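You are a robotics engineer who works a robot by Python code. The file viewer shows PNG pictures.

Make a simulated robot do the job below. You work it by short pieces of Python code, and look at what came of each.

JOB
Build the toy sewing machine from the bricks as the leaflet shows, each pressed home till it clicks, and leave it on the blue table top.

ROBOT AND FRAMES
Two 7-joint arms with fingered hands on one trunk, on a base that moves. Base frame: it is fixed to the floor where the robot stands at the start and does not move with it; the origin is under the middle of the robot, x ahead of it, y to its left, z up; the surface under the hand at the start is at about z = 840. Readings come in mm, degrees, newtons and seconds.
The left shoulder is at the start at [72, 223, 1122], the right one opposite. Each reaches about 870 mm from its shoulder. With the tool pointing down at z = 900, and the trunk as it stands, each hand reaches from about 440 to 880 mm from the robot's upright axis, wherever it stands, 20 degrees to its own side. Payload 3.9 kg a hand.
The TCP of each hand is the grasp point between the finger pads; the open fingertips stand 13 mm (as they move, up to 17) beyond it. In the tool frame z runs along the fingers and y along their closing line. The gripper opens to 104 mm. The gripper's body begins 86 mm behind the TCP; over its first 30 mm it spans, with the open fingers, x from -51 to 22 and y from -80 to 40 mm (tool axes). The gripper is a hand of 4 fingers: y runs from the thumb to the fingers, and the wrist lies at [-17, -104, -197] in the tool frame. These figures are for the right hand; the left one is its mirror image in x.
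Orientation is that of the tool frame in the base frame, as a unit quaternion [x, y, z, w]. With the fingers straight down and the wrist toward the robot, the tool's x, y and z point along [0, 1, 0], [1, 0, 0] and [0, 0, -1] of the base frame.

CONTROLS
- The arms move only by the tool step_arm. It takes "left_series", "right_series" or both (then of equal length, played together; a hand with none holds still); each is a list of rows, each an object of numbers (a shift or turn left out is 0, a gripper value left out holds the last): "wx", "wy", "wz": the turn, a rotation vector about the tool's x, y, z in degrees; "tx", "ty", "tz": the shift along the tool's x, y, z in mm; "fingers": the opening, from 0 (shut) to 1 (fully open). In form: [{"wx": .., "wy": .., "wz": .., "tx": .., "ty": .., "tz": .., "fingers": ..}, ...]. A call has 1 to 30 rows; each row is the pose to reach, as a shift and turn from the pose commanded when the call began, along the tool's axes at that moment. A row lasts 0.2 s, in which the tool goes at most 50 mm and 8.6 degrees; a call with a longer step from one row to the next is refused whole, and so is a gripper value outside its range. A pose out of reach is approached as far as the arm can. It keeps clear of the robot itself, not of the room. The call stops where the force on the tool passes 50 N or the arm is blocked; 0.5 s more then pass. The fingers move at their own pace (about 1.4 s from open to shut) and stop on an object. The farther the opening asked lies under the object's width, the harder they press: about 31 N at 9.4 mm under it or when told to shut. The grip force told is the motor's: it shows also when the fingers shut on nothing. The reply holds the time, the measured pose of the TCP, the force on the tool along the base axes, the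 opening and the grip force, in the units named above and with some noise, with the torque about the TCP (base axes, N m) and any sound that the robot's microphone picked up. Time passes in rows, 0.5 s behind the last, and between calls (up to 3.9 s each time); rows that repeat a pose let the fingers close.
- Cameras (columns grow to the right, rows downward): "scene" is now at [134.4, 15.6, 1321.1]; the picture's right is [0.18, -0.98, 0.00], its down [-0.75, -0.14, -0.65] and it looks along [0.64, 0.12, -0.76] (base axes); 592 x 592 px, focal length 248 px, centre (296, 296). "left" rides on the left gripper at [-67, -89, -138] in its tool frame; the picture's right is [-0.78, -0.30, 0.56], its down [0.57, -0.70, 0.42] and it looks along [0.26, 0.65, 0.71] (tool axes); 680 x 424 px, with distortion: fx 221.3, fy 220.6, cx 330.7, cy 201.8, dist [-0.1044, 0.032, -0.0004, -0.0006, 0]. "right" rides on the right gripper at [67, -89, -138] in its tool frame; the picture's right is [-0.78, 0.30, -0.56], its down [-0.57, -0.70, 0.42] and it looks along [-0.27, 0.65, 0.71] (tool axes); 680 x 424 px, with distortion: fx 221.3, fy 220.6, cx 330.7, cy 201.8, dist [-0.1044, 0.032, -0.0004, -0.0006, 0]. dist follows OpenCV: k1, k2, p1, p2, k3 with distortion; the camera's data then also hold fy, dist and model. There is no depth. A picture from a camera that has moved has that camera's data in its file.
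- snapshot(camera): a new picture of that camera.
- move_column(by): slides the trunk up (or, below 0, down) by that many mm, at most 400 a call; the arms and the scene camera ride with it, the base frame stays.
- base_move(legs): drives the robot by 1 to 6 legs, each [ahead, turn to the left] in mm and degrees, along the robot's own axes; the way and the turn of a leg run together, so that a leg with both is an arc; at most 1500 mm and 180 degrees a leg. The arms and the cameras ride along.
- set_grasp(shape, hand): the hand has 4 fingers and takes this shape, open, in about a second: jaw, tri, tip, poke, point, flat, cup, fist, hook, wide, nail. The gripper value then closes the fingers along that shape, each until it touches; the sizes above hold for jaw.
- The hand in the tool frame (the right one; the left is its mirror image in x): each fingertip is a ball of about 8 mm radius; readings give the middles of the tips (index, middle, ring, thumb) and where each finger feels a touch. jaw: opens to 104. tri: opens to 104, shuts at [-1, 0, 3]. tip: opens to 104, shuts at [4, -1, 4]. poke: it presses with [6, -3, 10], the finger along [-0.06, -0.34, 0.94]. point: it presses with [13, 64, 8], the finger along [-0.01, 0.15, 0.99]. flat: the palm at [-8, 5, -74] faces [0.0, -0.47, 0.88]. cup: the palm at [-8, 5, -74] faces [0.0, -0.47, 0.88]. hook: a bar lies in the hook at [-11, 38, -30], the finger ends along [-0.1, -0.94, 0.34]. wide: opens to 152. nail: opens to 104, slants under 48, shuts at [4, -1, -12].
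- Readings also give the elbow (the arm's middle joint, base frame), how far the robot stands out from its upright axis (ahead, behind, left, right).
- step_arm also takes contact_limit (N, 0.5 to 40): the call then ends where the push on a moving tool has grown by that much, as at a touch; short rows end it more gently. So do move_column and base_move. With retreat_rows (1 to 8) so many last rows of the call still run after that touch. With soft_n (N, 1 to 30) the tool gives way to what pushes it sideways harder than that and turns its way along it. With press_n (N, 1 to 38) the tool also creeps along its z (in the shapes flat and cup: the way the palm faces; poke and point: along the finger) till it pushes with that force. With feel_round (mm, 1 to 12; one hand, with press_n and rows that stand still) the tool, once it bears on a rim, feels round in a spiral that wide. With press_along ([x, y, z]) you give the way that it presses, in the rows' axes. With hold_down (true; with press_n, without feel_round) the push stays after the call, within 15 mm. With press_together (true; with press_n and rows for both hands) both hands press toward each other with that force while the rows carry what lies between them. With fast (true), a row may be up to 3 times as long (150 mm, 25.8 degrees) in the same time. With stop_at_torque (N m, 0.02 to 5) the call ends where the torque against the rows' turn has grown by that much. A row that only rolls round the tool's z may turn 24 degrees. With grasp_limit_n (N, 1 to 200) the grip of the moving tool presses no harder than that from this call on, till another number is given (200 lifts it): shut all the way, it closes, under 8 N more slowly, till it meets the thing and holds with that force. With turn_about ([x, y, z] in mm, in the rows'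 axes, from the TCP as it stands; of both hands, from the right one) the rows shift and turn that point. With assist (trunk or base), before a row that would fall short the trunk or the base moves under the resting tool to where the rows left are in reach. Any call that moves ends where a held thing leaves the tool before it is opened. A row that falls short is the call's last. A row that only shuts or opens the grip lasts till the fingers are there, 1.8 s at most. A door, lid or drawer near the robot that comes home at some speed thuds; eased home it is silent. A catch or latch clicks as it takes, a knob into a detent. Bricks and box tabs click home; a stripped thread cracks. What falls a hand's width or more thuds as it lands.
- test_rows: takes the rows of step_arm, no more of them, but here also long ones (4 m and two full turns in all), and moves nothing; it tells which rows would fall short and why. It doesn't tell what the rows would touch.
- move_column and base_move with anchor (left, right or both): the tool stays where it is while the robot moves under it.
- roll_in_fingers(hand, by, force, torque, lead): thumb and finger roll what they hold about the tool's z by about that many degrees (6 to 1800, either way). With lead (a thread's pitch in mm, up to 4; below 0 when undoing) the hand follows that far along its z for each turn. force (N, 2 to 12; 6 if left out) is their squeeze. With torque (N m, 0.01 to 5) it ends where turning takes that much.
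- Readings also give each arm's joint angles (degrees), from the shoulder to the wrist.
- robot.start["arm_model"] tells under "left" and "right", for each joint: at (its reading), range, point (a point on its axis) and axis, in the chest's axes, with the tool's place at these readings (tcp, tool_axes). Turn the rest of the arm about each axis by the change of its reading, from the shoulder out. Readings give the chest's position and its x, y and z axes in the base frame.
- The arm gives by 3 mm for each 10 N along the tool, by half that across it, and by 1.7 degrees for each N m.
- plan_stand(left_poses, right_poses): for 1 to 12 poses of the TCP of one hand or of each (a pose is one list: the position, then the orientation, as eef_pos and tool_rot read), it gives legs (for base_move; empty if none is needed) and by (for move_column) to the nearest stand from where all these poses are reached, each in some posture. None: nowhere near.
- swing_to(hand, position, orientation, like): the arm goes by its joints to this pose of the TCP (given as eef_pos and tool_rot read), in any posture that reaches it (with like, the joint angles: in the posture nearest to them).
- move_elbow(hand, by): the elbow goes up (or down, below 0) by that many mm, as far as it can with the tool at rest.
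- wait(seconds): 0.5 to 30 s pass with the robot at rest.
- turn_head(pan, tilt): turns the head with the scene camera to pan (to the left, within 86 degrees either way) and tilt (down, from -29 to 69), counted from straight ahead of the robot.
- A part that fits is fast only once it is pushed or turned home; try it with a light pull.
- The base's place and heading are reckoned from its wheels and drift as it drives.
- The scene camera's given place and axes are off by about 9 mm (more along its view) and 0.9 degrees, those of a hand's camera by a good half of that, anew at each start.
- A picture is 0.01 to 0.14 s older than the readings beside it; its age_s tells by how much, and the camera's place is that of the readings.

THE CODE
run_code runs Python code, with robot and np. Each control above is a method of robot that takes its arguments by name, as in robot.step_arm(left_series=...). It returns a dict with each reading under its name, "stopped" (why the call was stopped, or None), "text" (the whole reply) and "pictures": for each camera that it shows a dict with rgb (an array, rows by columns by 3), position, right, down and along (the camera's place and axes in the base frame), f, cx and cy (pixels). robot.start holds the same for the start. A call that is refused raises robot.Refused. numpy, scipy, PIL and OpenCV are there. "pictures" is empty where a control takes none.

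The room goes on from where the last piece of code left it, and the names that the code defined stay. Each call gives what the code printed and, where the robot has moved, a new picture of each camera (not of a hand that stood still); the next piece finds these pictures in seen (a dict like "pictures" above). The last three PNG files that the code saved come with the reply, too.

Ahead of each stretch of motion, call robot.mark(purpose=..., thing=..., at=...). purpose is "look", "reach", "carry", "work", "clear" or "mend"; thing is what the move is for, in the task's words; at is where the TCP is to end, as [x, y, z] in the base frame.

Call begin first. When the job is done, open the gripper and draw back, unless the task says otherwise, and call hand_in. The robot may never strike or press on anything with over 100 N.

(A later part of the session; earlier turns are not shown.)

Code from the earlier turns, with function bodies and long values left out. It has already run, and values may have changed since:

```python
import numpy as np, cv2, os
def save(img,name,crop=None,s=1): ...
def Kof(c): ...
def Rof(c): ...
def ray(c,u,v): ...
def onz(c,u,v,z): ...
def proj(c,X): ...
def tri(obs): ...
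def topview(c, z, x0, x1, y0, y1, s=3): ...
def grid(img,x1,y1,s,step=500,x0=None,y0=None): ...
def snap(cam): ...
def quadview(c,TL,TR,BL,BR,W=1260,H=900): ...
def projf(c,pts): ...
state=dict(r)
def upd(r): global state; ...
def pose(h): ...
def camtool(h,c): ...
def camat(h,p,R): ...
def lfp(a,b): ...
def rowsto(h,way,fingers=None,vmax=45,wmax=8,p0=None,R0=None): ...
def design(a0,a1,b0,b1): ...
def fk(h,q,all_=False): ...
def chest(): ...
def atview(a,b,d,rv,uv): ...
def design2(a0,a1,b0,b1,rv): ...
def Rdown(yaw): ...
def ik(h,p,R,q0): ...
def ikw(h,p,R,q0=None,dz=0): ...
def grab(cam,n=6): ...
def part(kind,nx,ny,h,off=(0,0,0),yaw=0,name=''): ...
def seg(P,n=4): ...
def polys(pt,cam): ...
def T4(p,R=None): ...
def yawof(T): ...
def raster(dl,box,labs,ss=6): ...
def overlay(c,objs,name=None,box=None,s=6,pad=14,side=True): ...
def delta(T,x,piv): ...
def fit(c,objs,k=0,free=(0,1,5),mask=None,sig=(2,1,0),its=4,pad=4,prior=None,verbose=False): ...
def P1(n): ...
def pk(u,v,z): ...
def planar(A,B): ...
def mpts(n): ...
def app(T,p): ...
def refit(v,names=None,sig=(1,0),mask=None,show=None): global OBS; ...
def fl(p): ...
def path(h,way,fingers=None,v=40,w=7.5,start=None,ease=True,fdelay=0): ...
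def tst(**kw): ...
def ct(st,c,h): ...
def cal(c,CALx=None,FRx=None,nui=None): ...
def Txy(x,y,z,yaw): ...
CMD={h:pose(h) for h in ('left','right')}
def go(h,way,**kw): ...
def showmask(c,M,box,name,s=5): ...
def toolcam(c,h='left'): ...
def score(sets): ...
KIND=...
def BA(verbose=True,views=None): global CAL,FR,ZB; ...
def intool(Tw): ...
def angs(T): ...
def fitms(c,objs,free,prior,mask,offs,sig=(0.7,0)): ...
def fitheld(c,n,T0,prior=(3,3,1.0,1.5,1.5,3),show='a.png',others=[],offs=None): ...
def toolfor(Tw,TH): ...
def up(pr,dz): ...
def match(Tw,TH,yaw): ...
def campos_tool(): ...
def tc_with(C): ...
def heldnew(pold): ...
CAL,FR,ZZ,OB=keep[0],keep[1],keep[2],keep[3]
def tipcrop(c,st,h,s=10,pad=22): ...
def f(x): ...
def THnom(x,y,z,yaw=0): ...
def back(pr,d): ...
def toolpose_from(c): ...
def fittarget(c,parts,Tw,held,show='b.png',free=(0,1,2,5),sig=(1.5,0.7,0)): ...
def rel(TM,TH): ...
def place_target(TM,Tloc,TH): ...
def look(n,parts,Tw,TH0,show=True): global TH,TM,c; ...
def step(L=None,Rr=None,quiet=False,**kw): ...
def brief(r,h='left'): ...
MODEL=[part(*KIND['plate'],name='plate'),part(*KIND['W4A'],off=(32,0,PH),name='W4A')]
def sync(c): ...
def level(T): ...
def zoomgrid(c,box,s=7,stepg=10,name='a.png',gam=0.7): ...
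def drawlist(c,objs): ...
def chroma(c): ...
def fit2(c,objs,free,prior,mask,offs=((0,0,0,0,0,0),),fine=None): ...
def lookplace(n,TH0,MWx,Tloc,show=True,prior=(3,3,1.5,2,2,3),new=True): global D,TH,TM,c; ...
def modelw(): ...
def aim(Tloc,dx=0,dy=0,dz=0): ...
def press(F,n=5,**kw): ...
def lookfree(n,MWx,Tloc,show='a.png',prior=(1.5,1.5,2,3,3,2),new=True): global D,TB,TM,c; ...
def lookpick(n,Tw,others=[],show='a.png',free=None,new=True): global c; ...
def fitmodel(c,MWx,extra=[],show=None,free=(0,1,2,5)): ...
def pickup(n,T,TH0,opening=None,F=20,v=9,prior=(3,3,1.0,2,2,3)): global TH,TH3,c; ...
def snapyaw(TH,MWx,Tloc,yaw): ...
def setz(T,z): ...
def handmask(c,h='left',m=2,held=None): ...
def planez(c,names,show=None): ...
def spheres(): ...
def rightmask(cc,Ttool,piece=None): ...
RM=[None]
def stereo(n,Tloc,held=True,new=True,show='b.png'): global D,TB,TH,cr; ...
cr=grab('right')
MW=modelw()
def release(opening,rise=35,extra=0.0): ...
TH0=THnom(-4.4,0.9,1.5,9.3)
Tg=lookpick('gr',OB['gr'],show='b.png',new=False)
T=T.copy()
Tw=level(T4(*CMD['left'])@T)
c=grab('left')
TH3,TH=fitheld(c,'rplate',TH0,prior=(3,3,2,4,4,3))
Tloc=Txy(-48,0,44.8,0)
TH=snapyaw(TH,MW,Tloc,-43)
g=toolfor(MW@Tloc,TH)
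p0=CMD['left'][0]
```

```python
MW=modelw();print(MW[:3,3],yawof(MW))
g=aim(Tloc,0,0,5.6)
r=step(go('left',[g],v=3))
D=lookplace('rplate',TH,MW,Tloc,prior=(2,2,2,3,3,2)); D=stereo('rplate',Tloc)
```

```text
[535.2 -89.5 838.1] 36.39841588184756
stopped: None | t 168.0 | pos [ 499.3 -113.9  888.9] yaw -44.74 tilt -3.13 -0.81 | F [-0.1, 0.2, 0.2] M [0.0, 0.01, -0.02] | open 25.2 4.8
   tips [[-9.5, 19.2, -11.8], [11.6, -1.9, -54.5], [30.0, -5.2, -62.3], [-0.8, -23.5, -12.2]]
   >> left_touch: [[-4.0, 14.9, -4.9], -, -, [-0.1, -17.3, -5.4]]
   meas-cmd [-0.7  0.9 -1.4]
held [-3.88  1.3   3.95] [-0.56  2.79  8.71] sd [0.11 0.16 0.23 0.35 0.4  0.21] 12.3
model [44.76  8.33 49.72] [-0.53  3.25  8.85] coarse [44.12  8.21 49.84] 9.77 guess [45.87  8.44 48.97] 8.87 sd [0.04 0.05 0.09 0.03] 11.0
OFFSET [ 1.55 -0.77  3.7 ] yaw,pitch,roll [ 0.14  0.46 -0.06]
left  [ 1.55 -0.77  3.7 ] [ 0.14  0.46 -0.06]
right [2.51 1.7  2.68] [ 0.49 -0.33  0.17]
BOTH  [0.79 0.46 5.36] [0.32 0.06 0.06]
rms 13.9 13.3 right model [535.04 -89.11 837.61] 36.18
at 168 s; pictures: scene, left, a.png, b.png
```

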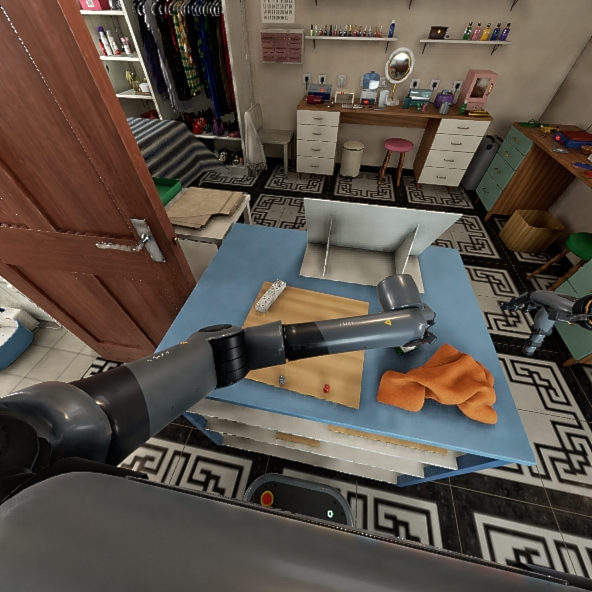

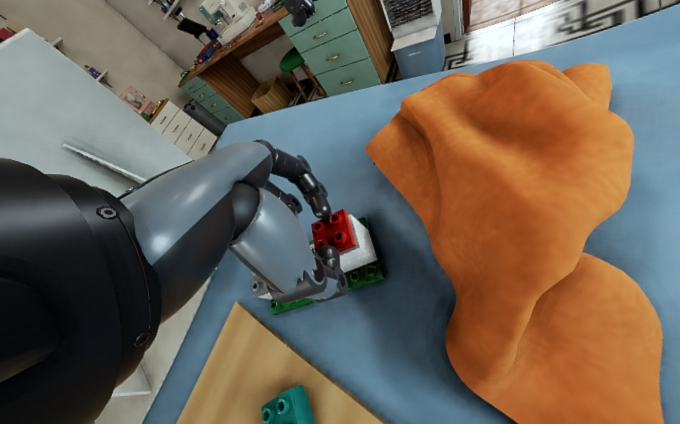

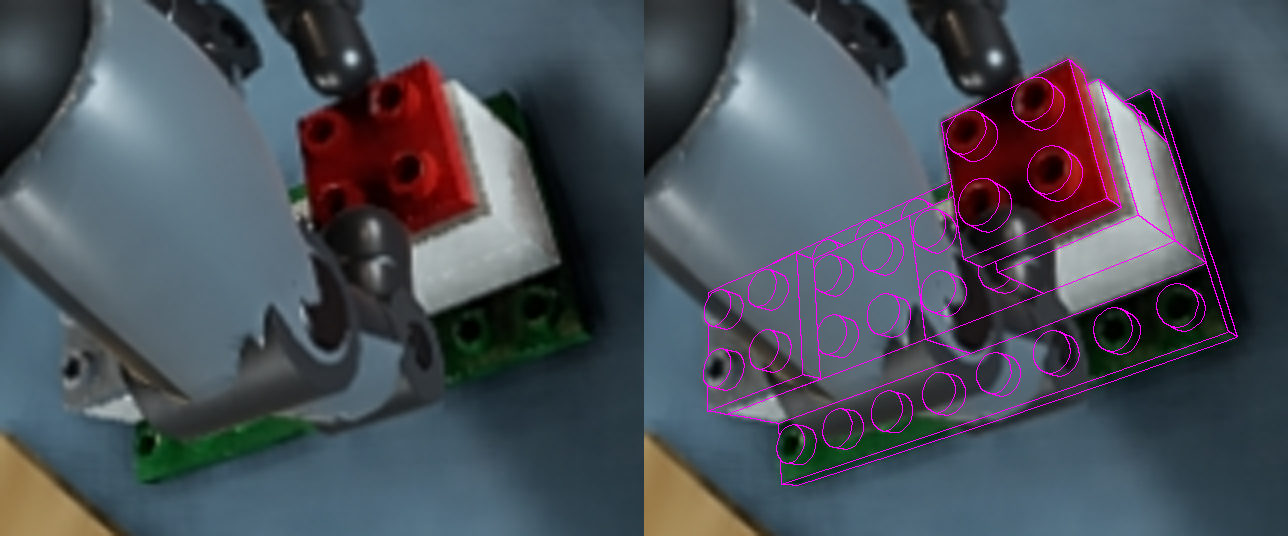

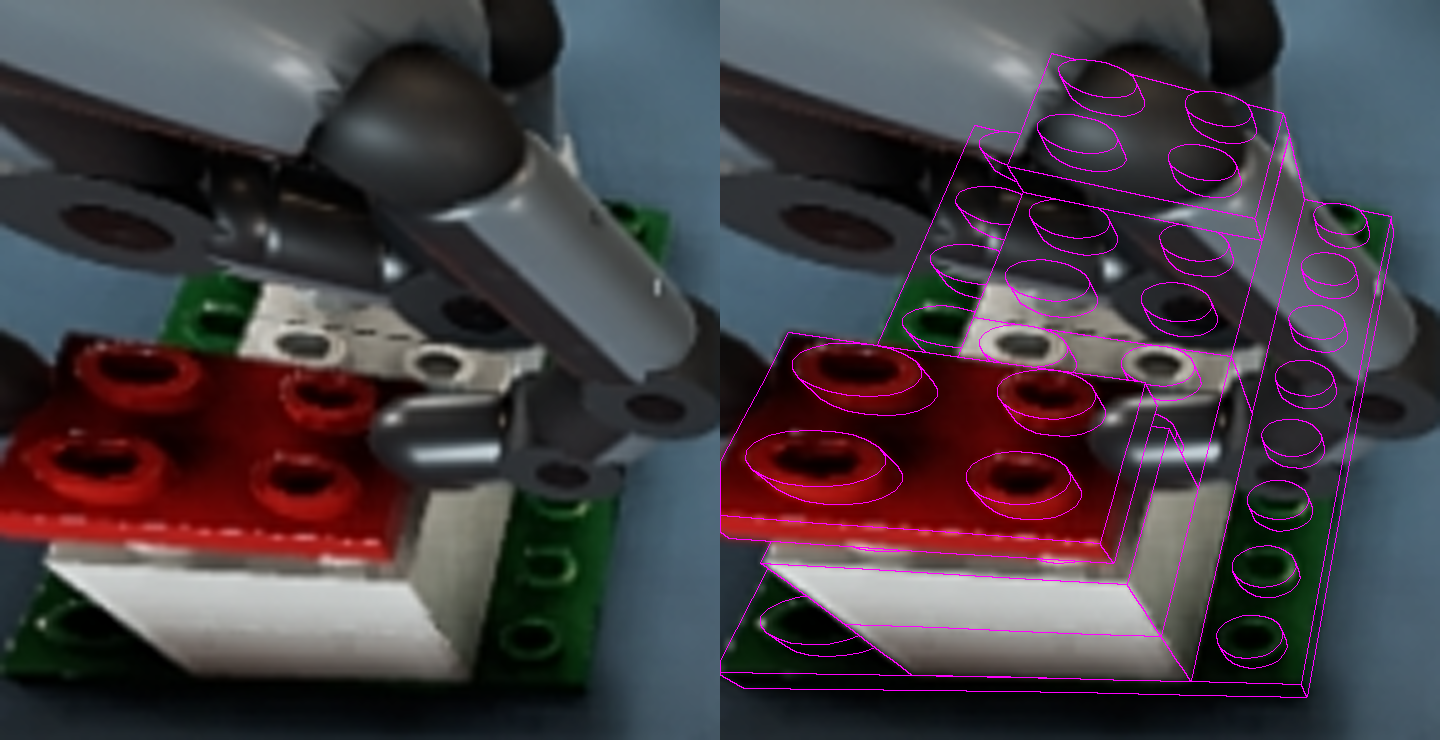

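```python
def pressxy(F,dx=0,dy=0,n=5,**kw):
    R=CMD['left'][1];v=R.inv().apply([0,0,-1.]);d=R.inv().apply(MW[:3,:3]@[dx,dy,0])
    return step([dict(tx=float(d[0]),ty=float(d[1]),tz=float(d[2]))]*n,press_n=F,press_along=[float(x) for x in v],**kw)
robot.mark(purpose='work',thing='red 2x2 plate',at=fl(CMD['left'][0]-[0,0,5.4]))
r=pressxy(5,-0.6,-0.5,5)
D=lookplace('rplate',TH,MW,Tloc,prior=(2,2,2,3,3,2)); D=stereo('rplate',Tloc)
```

```text
stopped: None | t 169.1 | pos [ 498.3 -114.8  886.4] yaw -44.69 tilt -3.23 -0.60 | F [0.2, 2.0, 5.3] M [0.0, 0.02, -0.02] | open 25.5 5.0
   tips [[-9.5, 19.2, -11.8], [11.6, -1.9, -54.5], [30.0, -5.2, -62.3], [-0.4, -21.6, -12.5]]
   >> left_mean force: [-0.47, 0.86, 3.47]
   >> left_touch: [[-4.4, 15.4, -5.0], -, -, [-1.9, -17.3, -4.6]]
   meas-cmd [-0.9  0.6  2.9]
held [-3.65  1.61  3.55] [-0.25  2.46  9.77] sd [0.09 0.13 0.2  0.3  0.32 0.18] 11.9
model [45.29  8.39 46.27] [-0.39  3.29  9.53] coarse [44.9   8.42 46.08] 10.14 guess [46.39  8.04 45.78] 8.87 sd [0.04 0.05 0.1  0.03] 11.1
OFFSET [ 1.16 -1.51  0.7 ] yaw,pitch,roll [-0.24  0.84  0.06]
left  [ 1.16 -1.51  0.7 ] [-0.24  0.84  0.06]
right [ 2.    1.31 -0.32] [ 0.04 -0.37  0.15]
BOTH  [ 0.19 -0.05  2.66] [-0.1   0.23  0.1 ]
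rms 15.0 12.9 right model [534.57 -90.34 837.02] 35.64
at 169 s; pictures: scene, left, a.png, b.png
```

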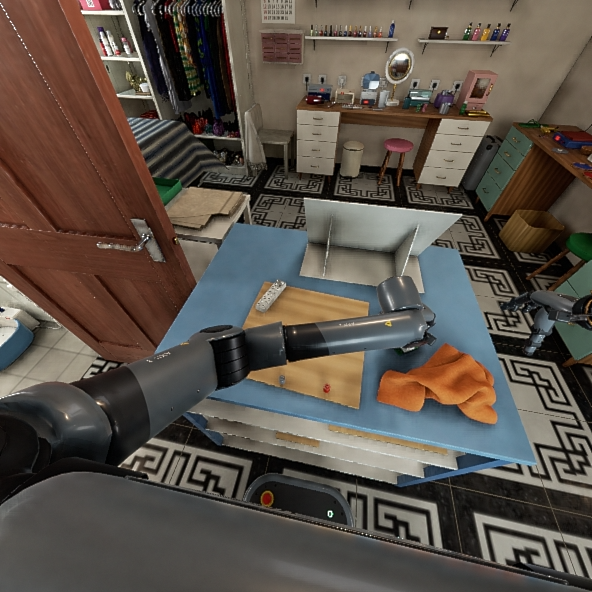

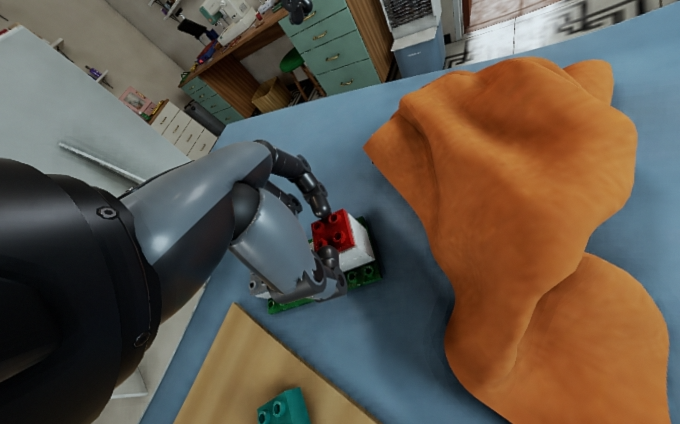

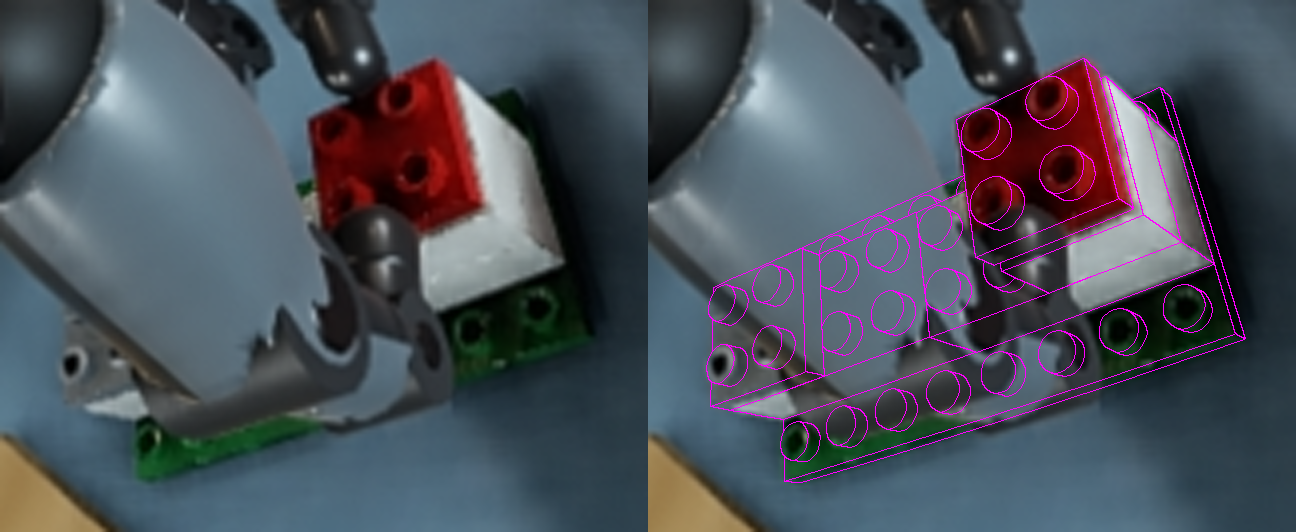

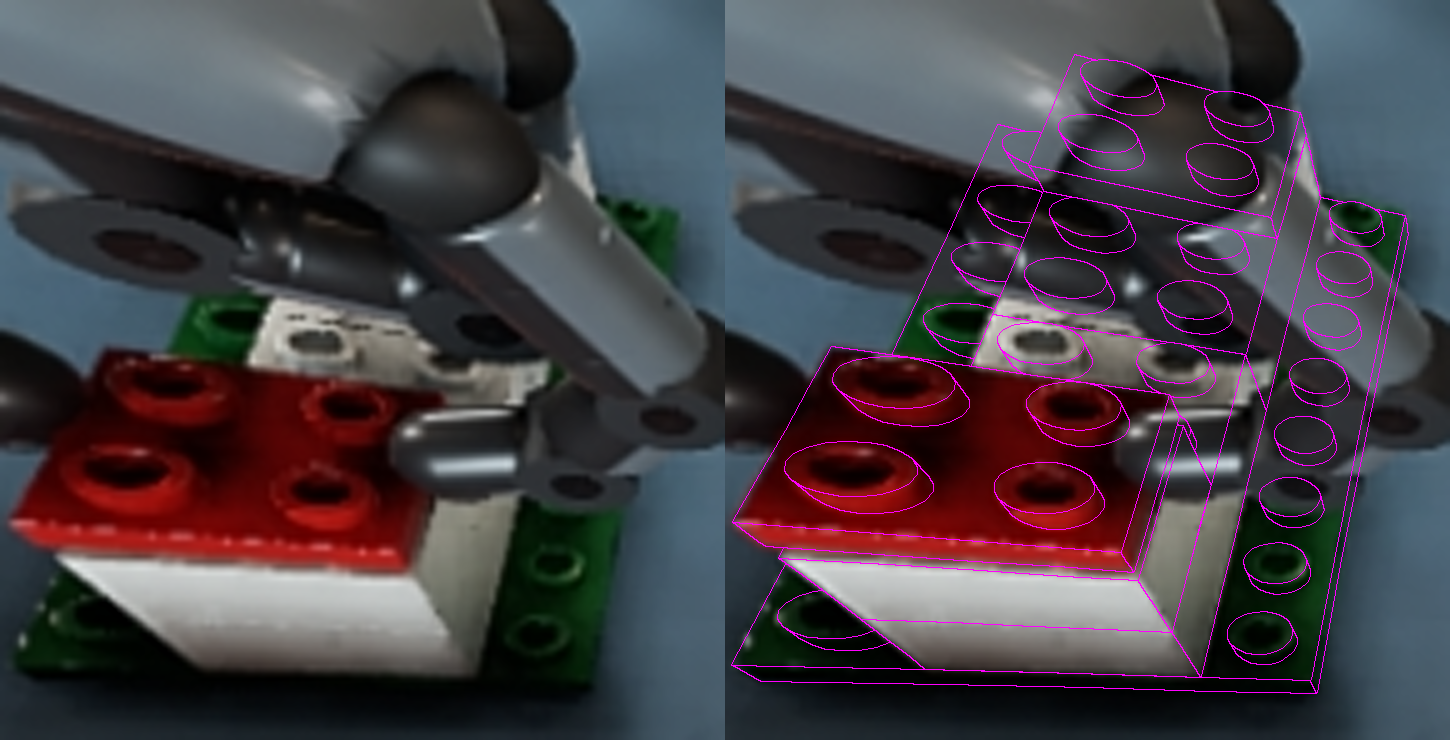

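```python
r=press(18,6,grasp_limit_n=22)
D=lookplace('rplate',TH,MW,Tloc,prior=(2,2,2,3,3,2)); D=stereo('rplate',Tloc)
```

```text
stopped: None | t 170.5 | pos [ 498.3 -115.4  882.4] yaw -44.68 tilt -3.31 -0.39 | F [0.5, 2.3, 17.4] M [0.05, 0.09, 0.02] | open 25.4 21.6
   tips [[-9.5, 19.2, -11.8], [11.0, -1.9, -56.7], [30.2, -3.9, -64.4], [-0.4, -21.6, -12.5]]
   >> left_mean force: [0.25, 2.25, 12.95]
   >> left_touch: [[-3.5, 14.6, -5.2], -, -, [-0.9, -17.5, -6.0]]
   >> heard: click
   meas-cmd [-0.9 -0.   9.4]
held [-2.44  2.94  4.72] [-0.96  2.8   9.83] sd [0.08 0.14 0.18 0.34 0.32 0.16] 11.9
model [45.6   8.39 43.07] [-0.14  3.3   9.7 ] coarse [45.41  8.38 43.16] 10.16 guess [46.17  7.19 41.81] 8.91 sd [0.05 0.06 0.1  0.03] 12.0
OFFSET [ 2.01 -2.62 -3.73] yaw,pitch,roll [-0.11  0.43 -0.86]
left  [ 2.01 -2.62 -3.73] [-0.11  0.43 -0.86]
right [ 1.34  0.3  -2.92] [1.64 1.77 3.77]
BOTH  [ 0.62 -0.7  -1.36] [0.75 1.12 1.45]
rms 14.9 16.2 right model [534.69 -91.03 837.4 ] 35.71
at 171 s; pictures: scene, left, a.png, b.png
```

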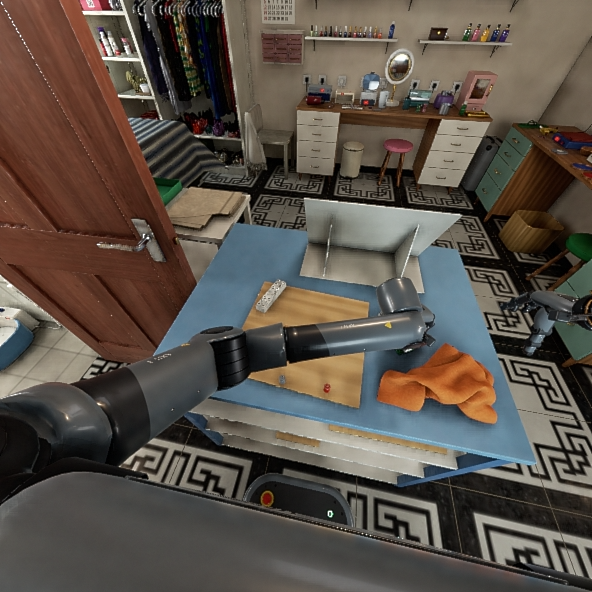

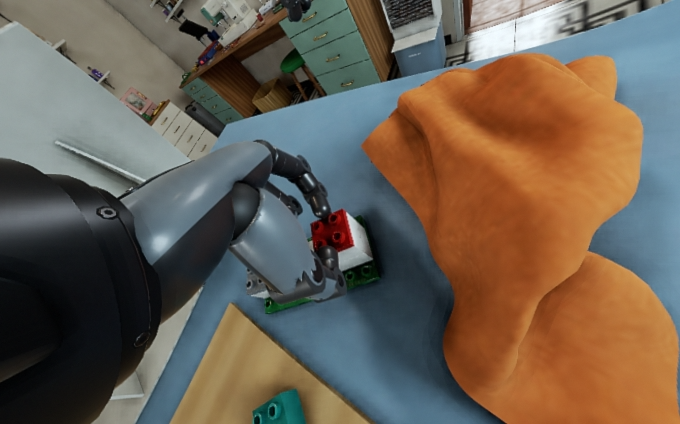

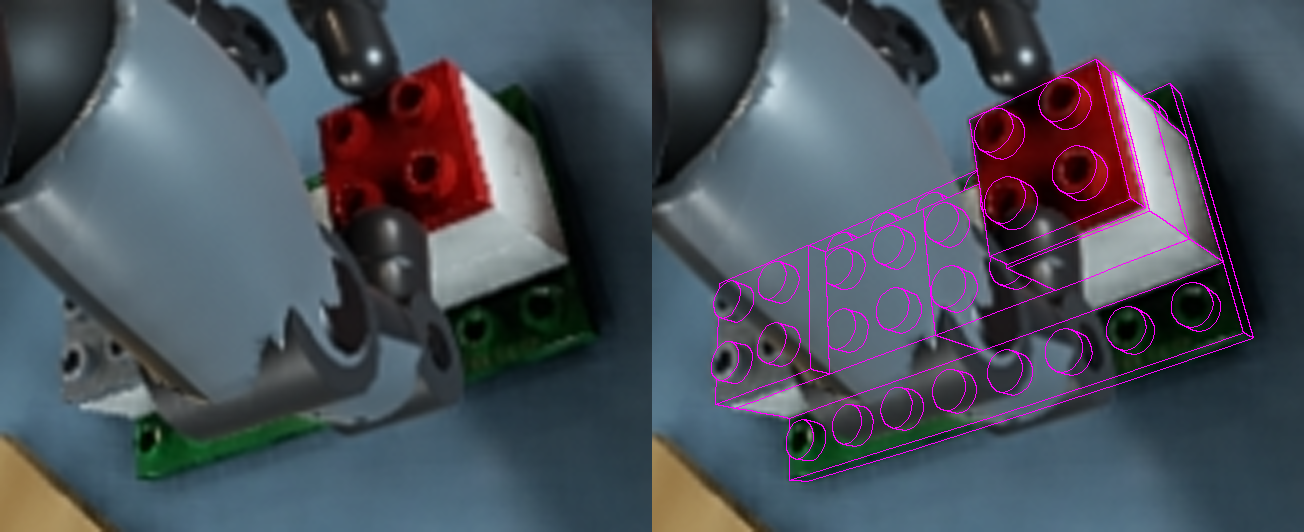

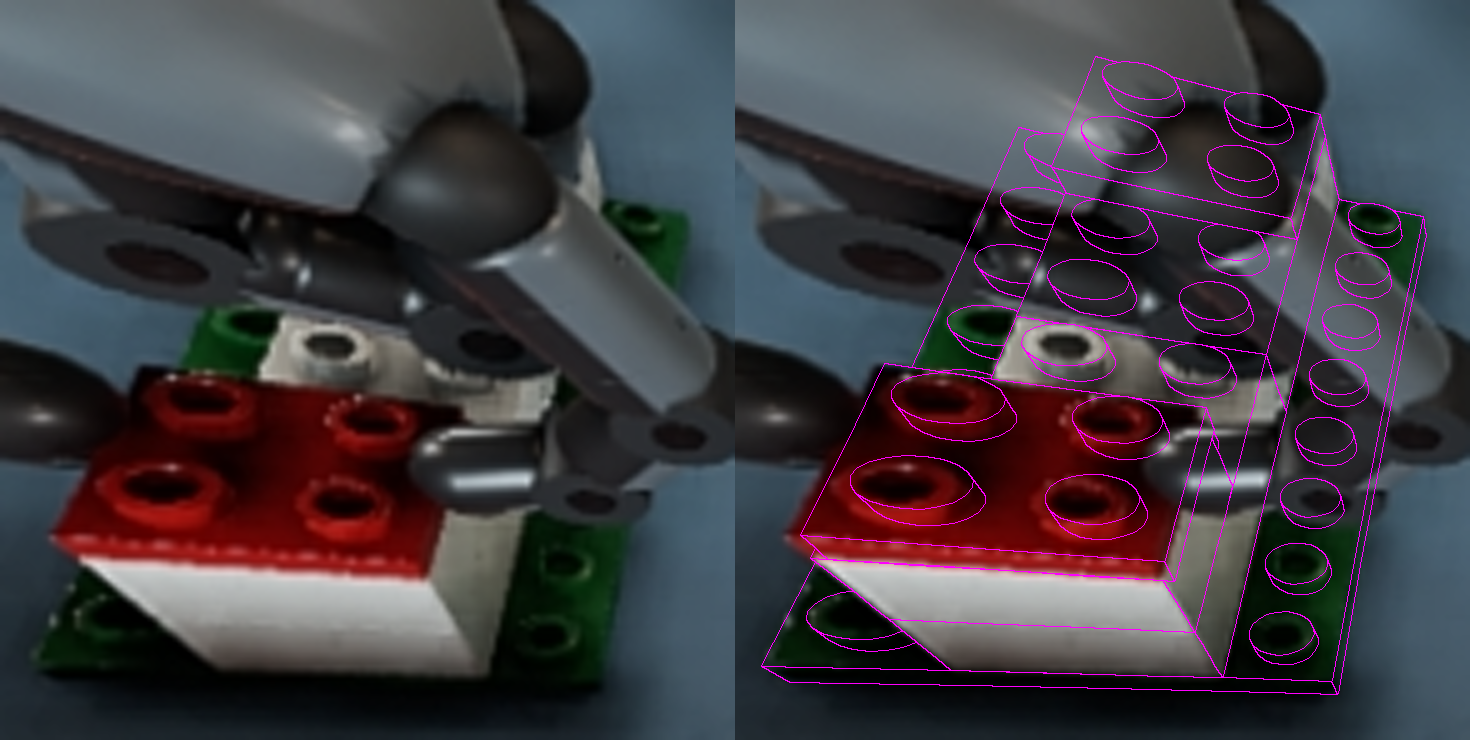

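```python
MW=modelw();MW[2,3]=838.6;print(MW[:3,3],yawof(MW))
MODEL.append(part(*KIND['rplate'],off=(-48,0,44.8),name='rplate'))
def rowto(h,p,R):
    p0,R0=CMD[h];d=R0.inv().apply(np.array(p,float)-p0);rv=np.degrees((R0.inv()*R).as_rotvec())
    return {k:round(float(x),3) for k,x in zip(('tx','ty','tz','wx','wy','wz'),np.r_[d,rv])}
pn=app(MW,[40,8,32+15])[0];print(pn)
for yaw in (-80,-90,-100):
    print(yaw,tst(left_series=[rowto('left',[480,-60,930],Rdown(-50)),rowto('left',[322,186,900],Rdown(yaw)),rowto('left',[322,186,860],Rdown(yaw)),rowto('left',[400,100,920],Rdown(yaw)),rowto('left',pn+[0,0,30],Rdown(yaw)),rowto('left',pn,Rdown(yaw))]))
cc=cal(cr)
pts=app(MW,[[40,8,40],[48,0,70],[-64,16,75],[-64,16,113],[-64,-16,113],[64,16,113],[64,-16,113],[-64,32,0],[64,-32,0]])
for d in [(0,0,0),(-30,0,0),(-40,20,0),(-60,20,0),(-60,30,10),(-50,40,0),(-80,30,0)]:
    c2=dict(cc);c2['position']=np.array(cc['position'])+d
    print(d,tst(right_series=[rowto('right',CMD['right'][0]+d,CMD['right'][1])]));print(projf(c2,pts).round().astype(int).tolist())
print(state['right_joint angles'],state['left_joint angles'])
```

```text
[535.1 -90.2 838.6] 35.5552464506414
[563.  -60.5 885.6]
-80 every row is in reach
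-90 every row is in reach
-100 every row is in reach
(0, 0, 0) every row is in reach
[[74, 94], [78, 64], [-25, 156], [-122, 99], [46, 130], [4, -33], [94, 11], [8, 207], [137, 117]]
(-30, 0, 0) every row is in reach
[[106, 84], [112, 57], [47, 135], [10, 89], [100, 110], [67, -21], [130, 10], [56, 184], [156, 107]]
(-40, 20, 0) every row is in reach
[[133, 94], [141, 68], [93, 146], [76, 109], [140, 122], [113, 5], [161, 26], [90, 189], [175, 113]]
(-60, 20, 0) every row is in reach
[[148, 87], [157, 63], [117, 133], [107, 98], [162, 111], [134, 4], [176, 23], [109, 177], [185, 107]]
(-60, 30, 10) every row is in reach
[[156, 99], [165, 77], [130, 148], [123, 117], [172, 127], [147, 24], [184, 39], [120, 187], [191, 116]]
(-50, 40, 0) every row is in reach
[[157, 101], [166, 78], [129, 154], [122, 122], [175, 132], [147, 22], [187, 39], [119, 194], [193, 119]]
(-80, 30, 0) every row is in reach
[[169, 87], [178, 64], [147, 129], [145, 97], [190, 108], [163, 11], [198, 27], [134, 171], [201, 106]]
[41.2, 102.7, -63.7, 96.7, -85.7, 29.2, -167.7] [49.7, 1.5, -63.1, 74.1, 30.3, -57.7, 30.1]
at 171 s; pictures: scene
```

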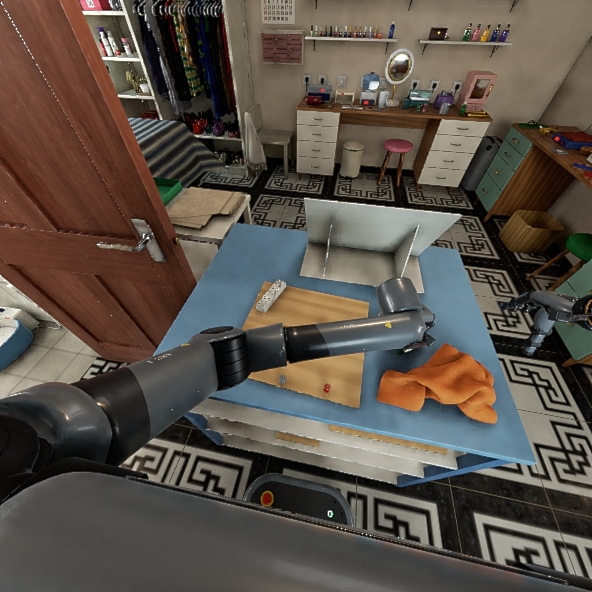

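```python
robot.mark(purpose='clear',thing='red 2x2 plate',at=fl(pose('left')[0]+[0,0,40]))
r=step(release(42/104,40))
TH0=THnom(-4.5,0,14.5,0)
R=Rdown(-90);pg=OB['gr'][:3,3].copy();pg[2]=845
g=(pg-R.apply(TH0[:3,3]),R);print(g[0])
robot.mark(purpose='reach',thing='grey round 1x1 brick',at=fl(g[0]))
r=upd(robot.set_grasp(shape='tip',hand='left'));brief(r)
L=go('left',[(np.array([470,-65,930.]),Rdown(-55)),up(g,60),up(g,30)],v=42,fingers=34/104)
Rr=go('right',[(CMD['right'][0]+[-50,20,0],CMD['right'][1])],v=9)
r=step(L,Rr);RM[0]=None
T=lookpick('gr',OB['gr'])
save(c['rgb'],'b.png',(240,130,420,330),6)
```

```text
stopped: None | t 173.2 | pos [ 498.1 -114.6  921.6] yaw -44.74 tilt -3.28 -0.75 | F [0.0, 0.1, 0.6] M [-0.01, -0.01, 0.0] | open 42.0 0.0
   tips [[-10.0, 27.9, -11.7], [10.8, -4.1, -45.7], [29.7, -6.4, -53.7], [-1.2, -29.5, -13.4]]
   meas-cmd [-1.1  0.8 -0.8]
[327.1 186.4 859.5]
stopped: None | t 174.1 | pos [ 498.1 -114.2  921.5] yaw -44.74 tilt -3.28 -0.75 | F [0.0, -0.1, 0.4] M [-0.01, 0.02, 0.03] | open 91.7 0.1
   tips [[-11.4, 56.6, 2.3], [10.8, -4.1, -45.7], [29.7, -6.4, -53.7], [-0.7, -58.5, 2.4]]
stopped: None | t 176.8 | pos [326.7 187.1 889. ] yaw -89.77 tilt -0.23 0.11 | F [0.2, 0.2, -0.5] M [0.01, -0.02, -0.02] | open 33.4 0.1
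   tips [[-9.0, 23.5, 4.5], [10.8, -4.1, -45.7], [29.7, -6.4, -53.7], [0.0, -25.8, 2.8]]
   meas-cmd [-0.4  0.7 -0.5]
stopped: None | t 176.8 | pos [ 465.5 -306.7  978.6] yaw 0.16 tilt 0.16 -0.16 | F [0.9, -0.7, 0.5] M [0.05, -0.01, -0.01] | open 103.7 0.0
   tips [[11.9, 57.9, 2.7], [-10.9, 60.0, 3.9], [-34.9, 60.3, -0.3], [-0.1, -59.7, 1.1]]
   meas-cmd [ 0.5 -1.7 -1.4]
pick gr [-5.29  0.78 45.87] [0.08 0.22 0.21] vs [-4.41  0.66 45.08] [0.08 0.22 0.21] sd [0.11 0.16 0.25] 7.7
at 177 s; pictures: scene, right, left, a.png, b.png
```

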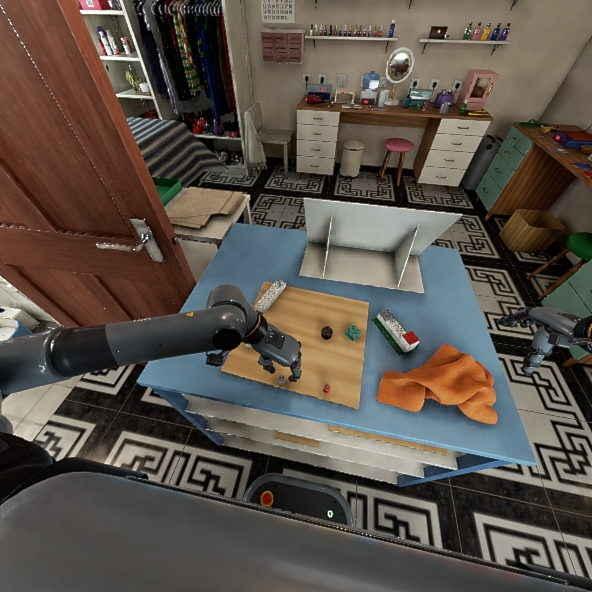

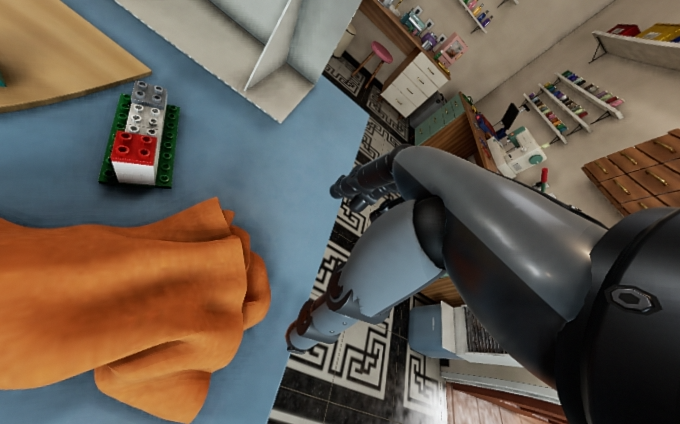

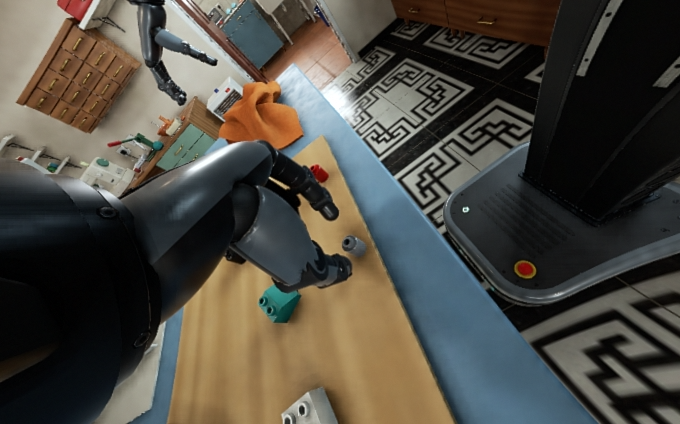

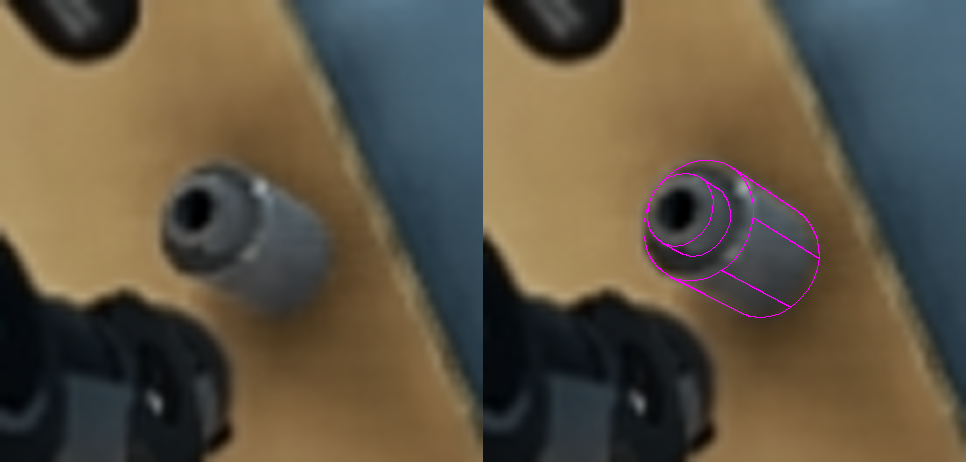

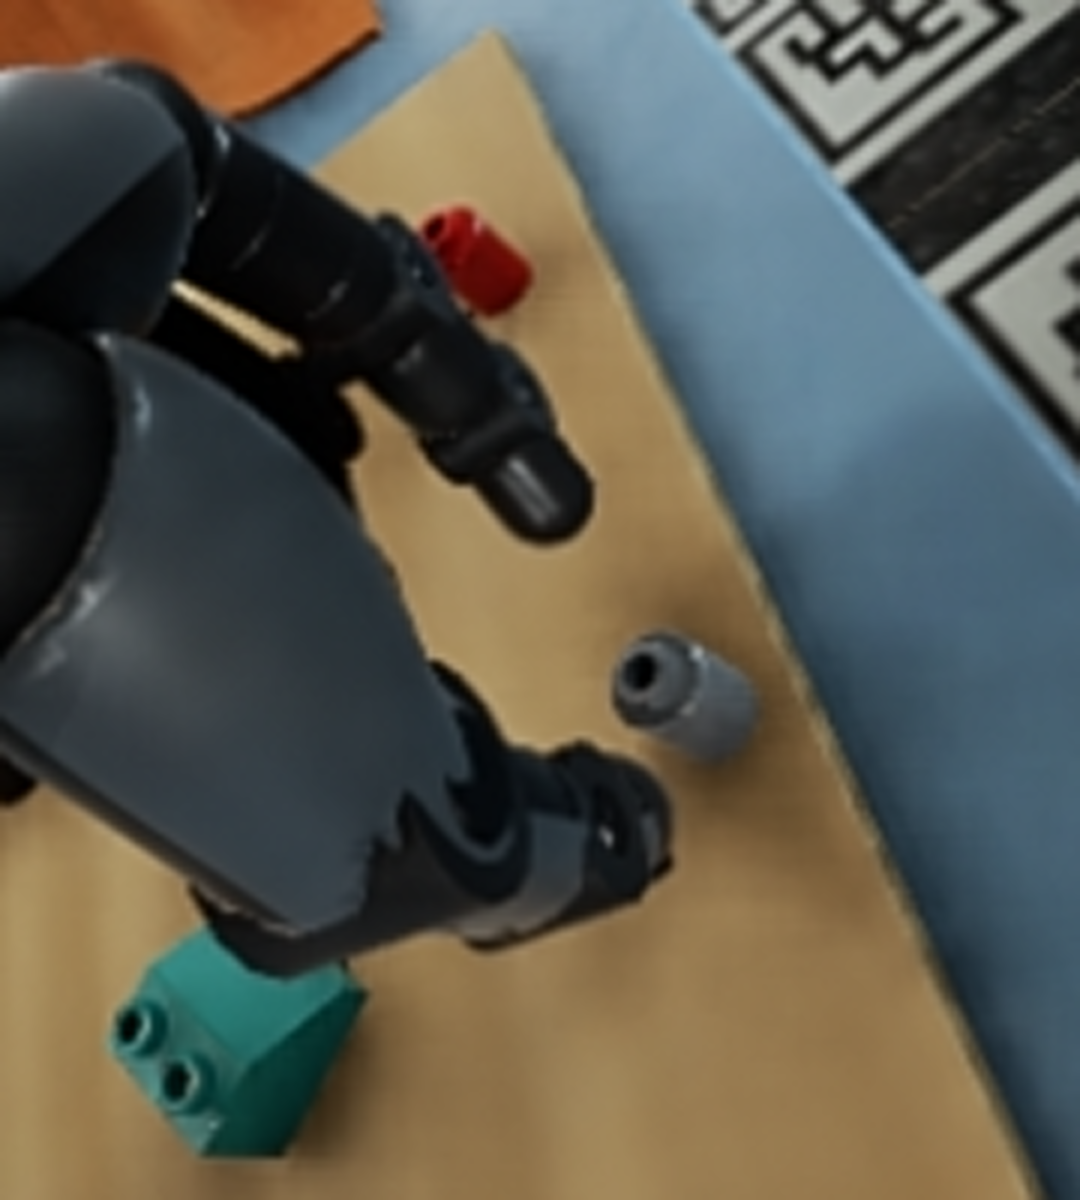

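```python
Ts=lookpick('slope',OB['slope'],show='b.png',new=False);print((T4(*CMD['left'])@Ts)[:3,3],yawof(T4(*CMD['left'])@Ts))
OBs2=level(T4(*CMD['left'])@Ts)
TH0=THnom(-4.3,-0.2,15.4,0)
pw=(T4(*CMD['left'])@T)[:3,3];R=Rdown(-89.8);g=(pw-R.apply(TH0[:3,3]),R);print(g[0])
rows=go('left',[up(g,12),g],v=9,fingers=30/104);rows+=[dict(rows[-1]),dict(rows[-1],fingers=0.0)]
r=step(rows,grasp_limit_n=12)
c=grab('left');c['mask']=handmask(c,held=(P1('gr'),TH0));TH3,TH=fitheld(c,'gr',TH0,prior=(3,3,1,3,3,3))
```

```text
pick slope [93.91 -5.49 45.34] [  0.01   0.24 -36.13] vs [93.33 -5.85 43.77] [  0.01   0.24 -34.93] sd [0.19 0.1  0.19 0.22] 9.8
[420.9 192.9 843.8] 36.33820379975854
[326.1 186.1 859.1]
stopped: None | t 178.6 | pos [324.7 184.2 861.7] yaw -89.89 tilt 0.34 0.23 | F [0.1, -3.0, 5.3] M [-0.15, 0.1, 0.03] | open 21.2 0.1
   tips [[-8.0, 18.5, 4.7], [11.2, -3.3, -46.2], [29.7, -6.4, -53.7], [-0.9, -18.0, 3.3]]
   >> left_mean force: [-0.08, -0.72, 4.67]
   >> left_touch: [[-12.6, 19.8, 13.4], -, -, -]
   meas-cmd [-1.4 -1.9  2.6]
held3 gr [-3.53  0.6  15.4 ] [0. 0. 0.] 8.6
held6 gr [-3.29  1.42 16.35] [-0.48 -0.48 -0.  ] sd [0.16 0.21 0.3  0.59 0.39] 8.5
at 179 s; pictures: scene, left, b.png, a.png
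```

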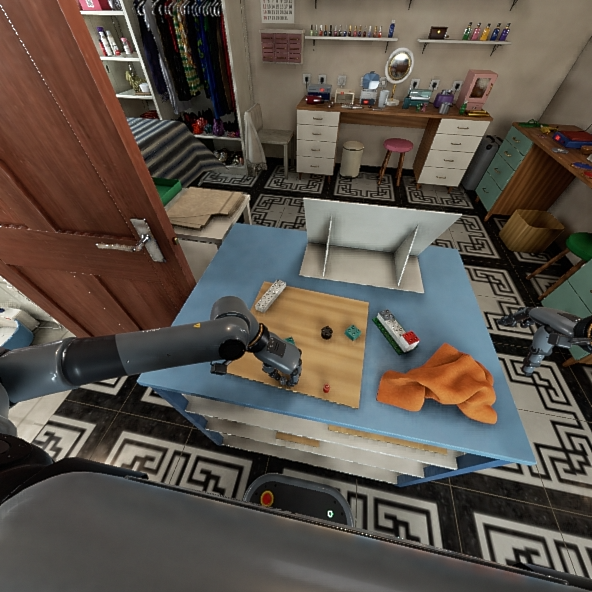

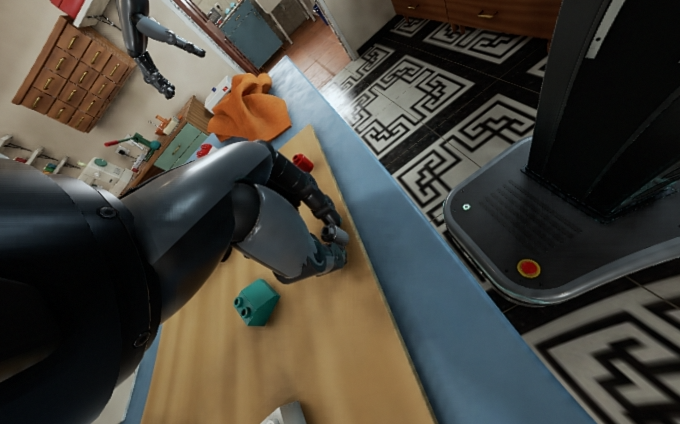

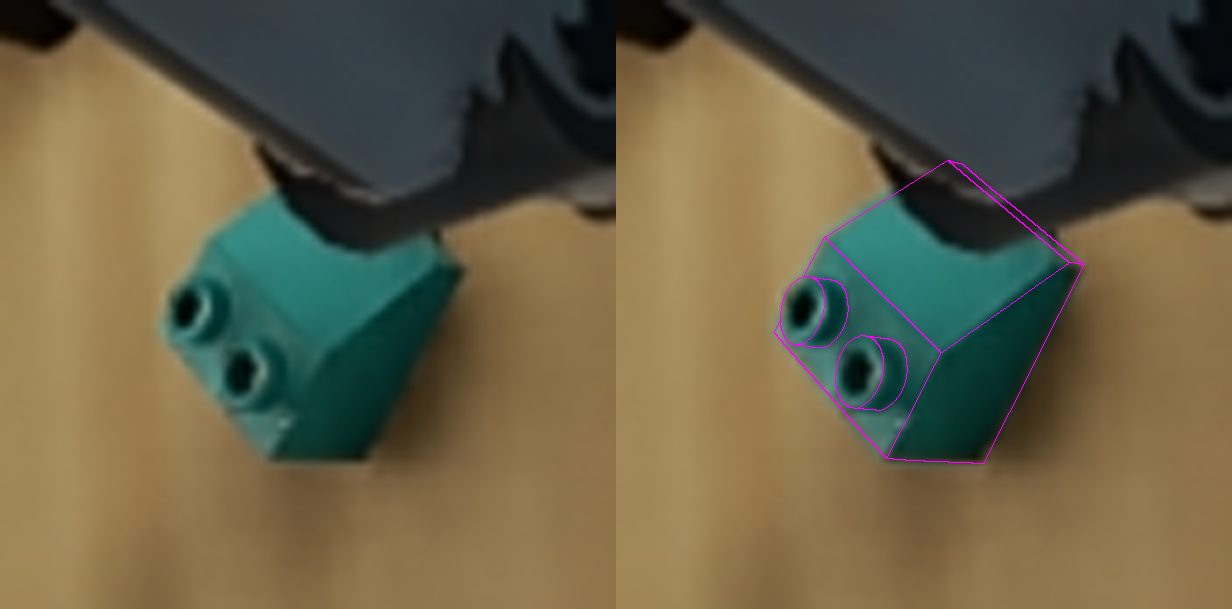

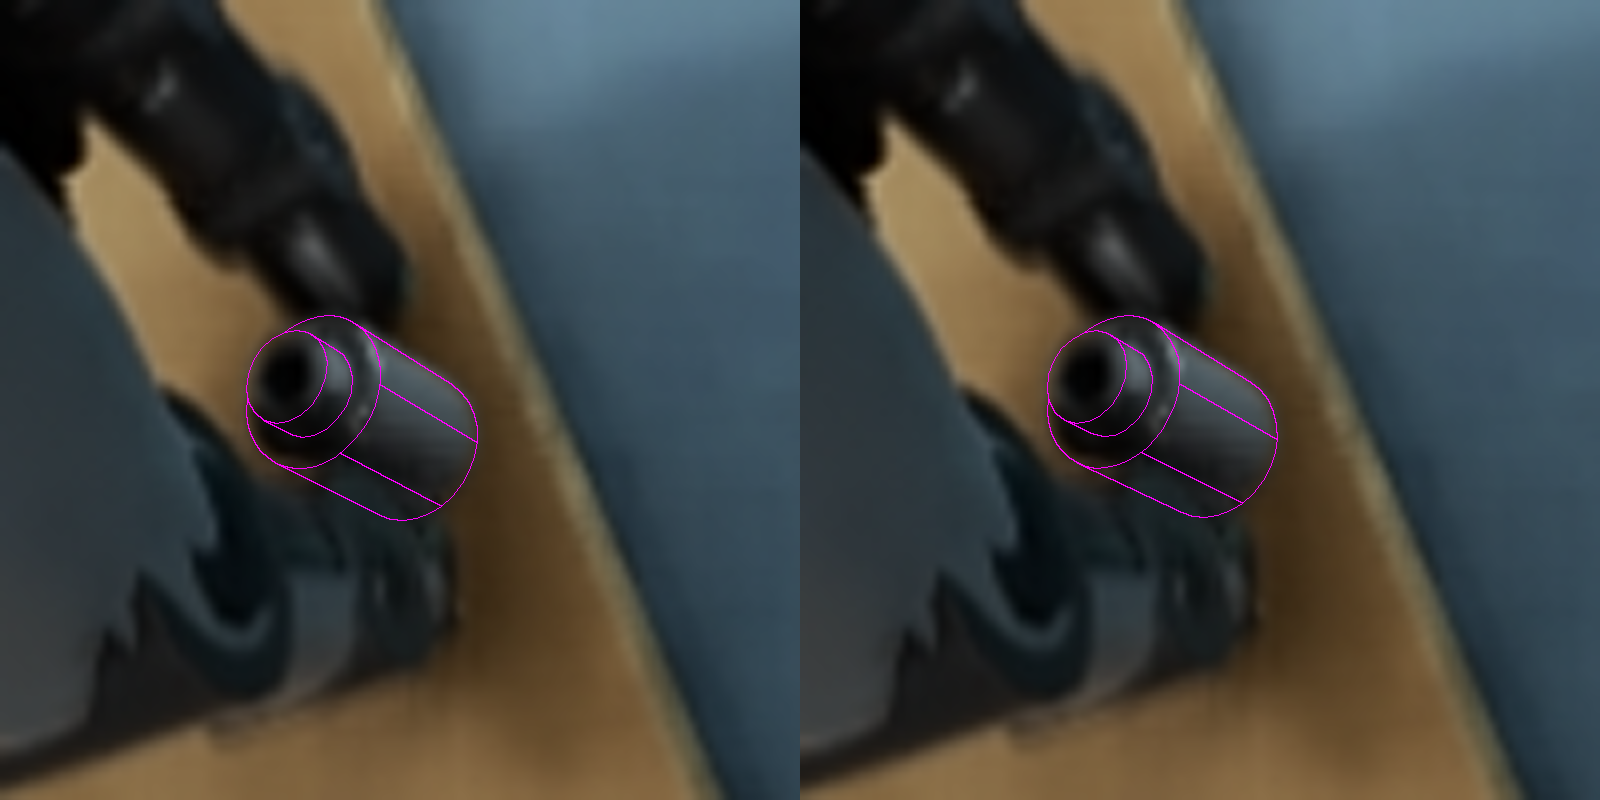

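```python
robot.mark(purpose='mend',thing='grey round 1x1 brick',at=fl(CMD['left'][0]+[0,-1,3.3]))
r=step([dict(tz=-3.3,ty=0.9,fingers=0.0)]*4,grasp_limit_n=12)
c=grab('left');c['mask']=handmask(c,held=(P1('gr'),TH3));TH3,TH=fitheld(c,'gr',TH3,prior=(3,3,1,3,3,3))
```

```text
stopped: None | t 180.2 | pos [325.9 185.2 862.7] yaw -89.89 tilt 0.23 0.11 | F [0.2, -0.2, 0.0] M [0.03, -0.02, 0.0] | open 8.3 12.4
   tips [[-8.4, 10.7, 5.3], [11.3, -3.3, -54.0], [30.6, -5.9, -61.8], [2.1, -13.0, 2.5]]
   >> left_mean force: [0.21, -0.26, 0.28]
   >> left_touch: [[-6.2, 6.6, 3.6], -, -, [-1.0, -7.4, 3.2]]
   meas-cmd [-0.2 -0.   0.3]
held3 gr [-2.52  0.66 15.4 ] [0. 0. 0.] 13.2
held6 gr [-2.13  0.68 15.78] [ 0.92  1.24 -0.02] sd [0.15 0.25 0.33 0.8  0.53] 13.4
at 180 s; pictures: scene, left, a.png
```

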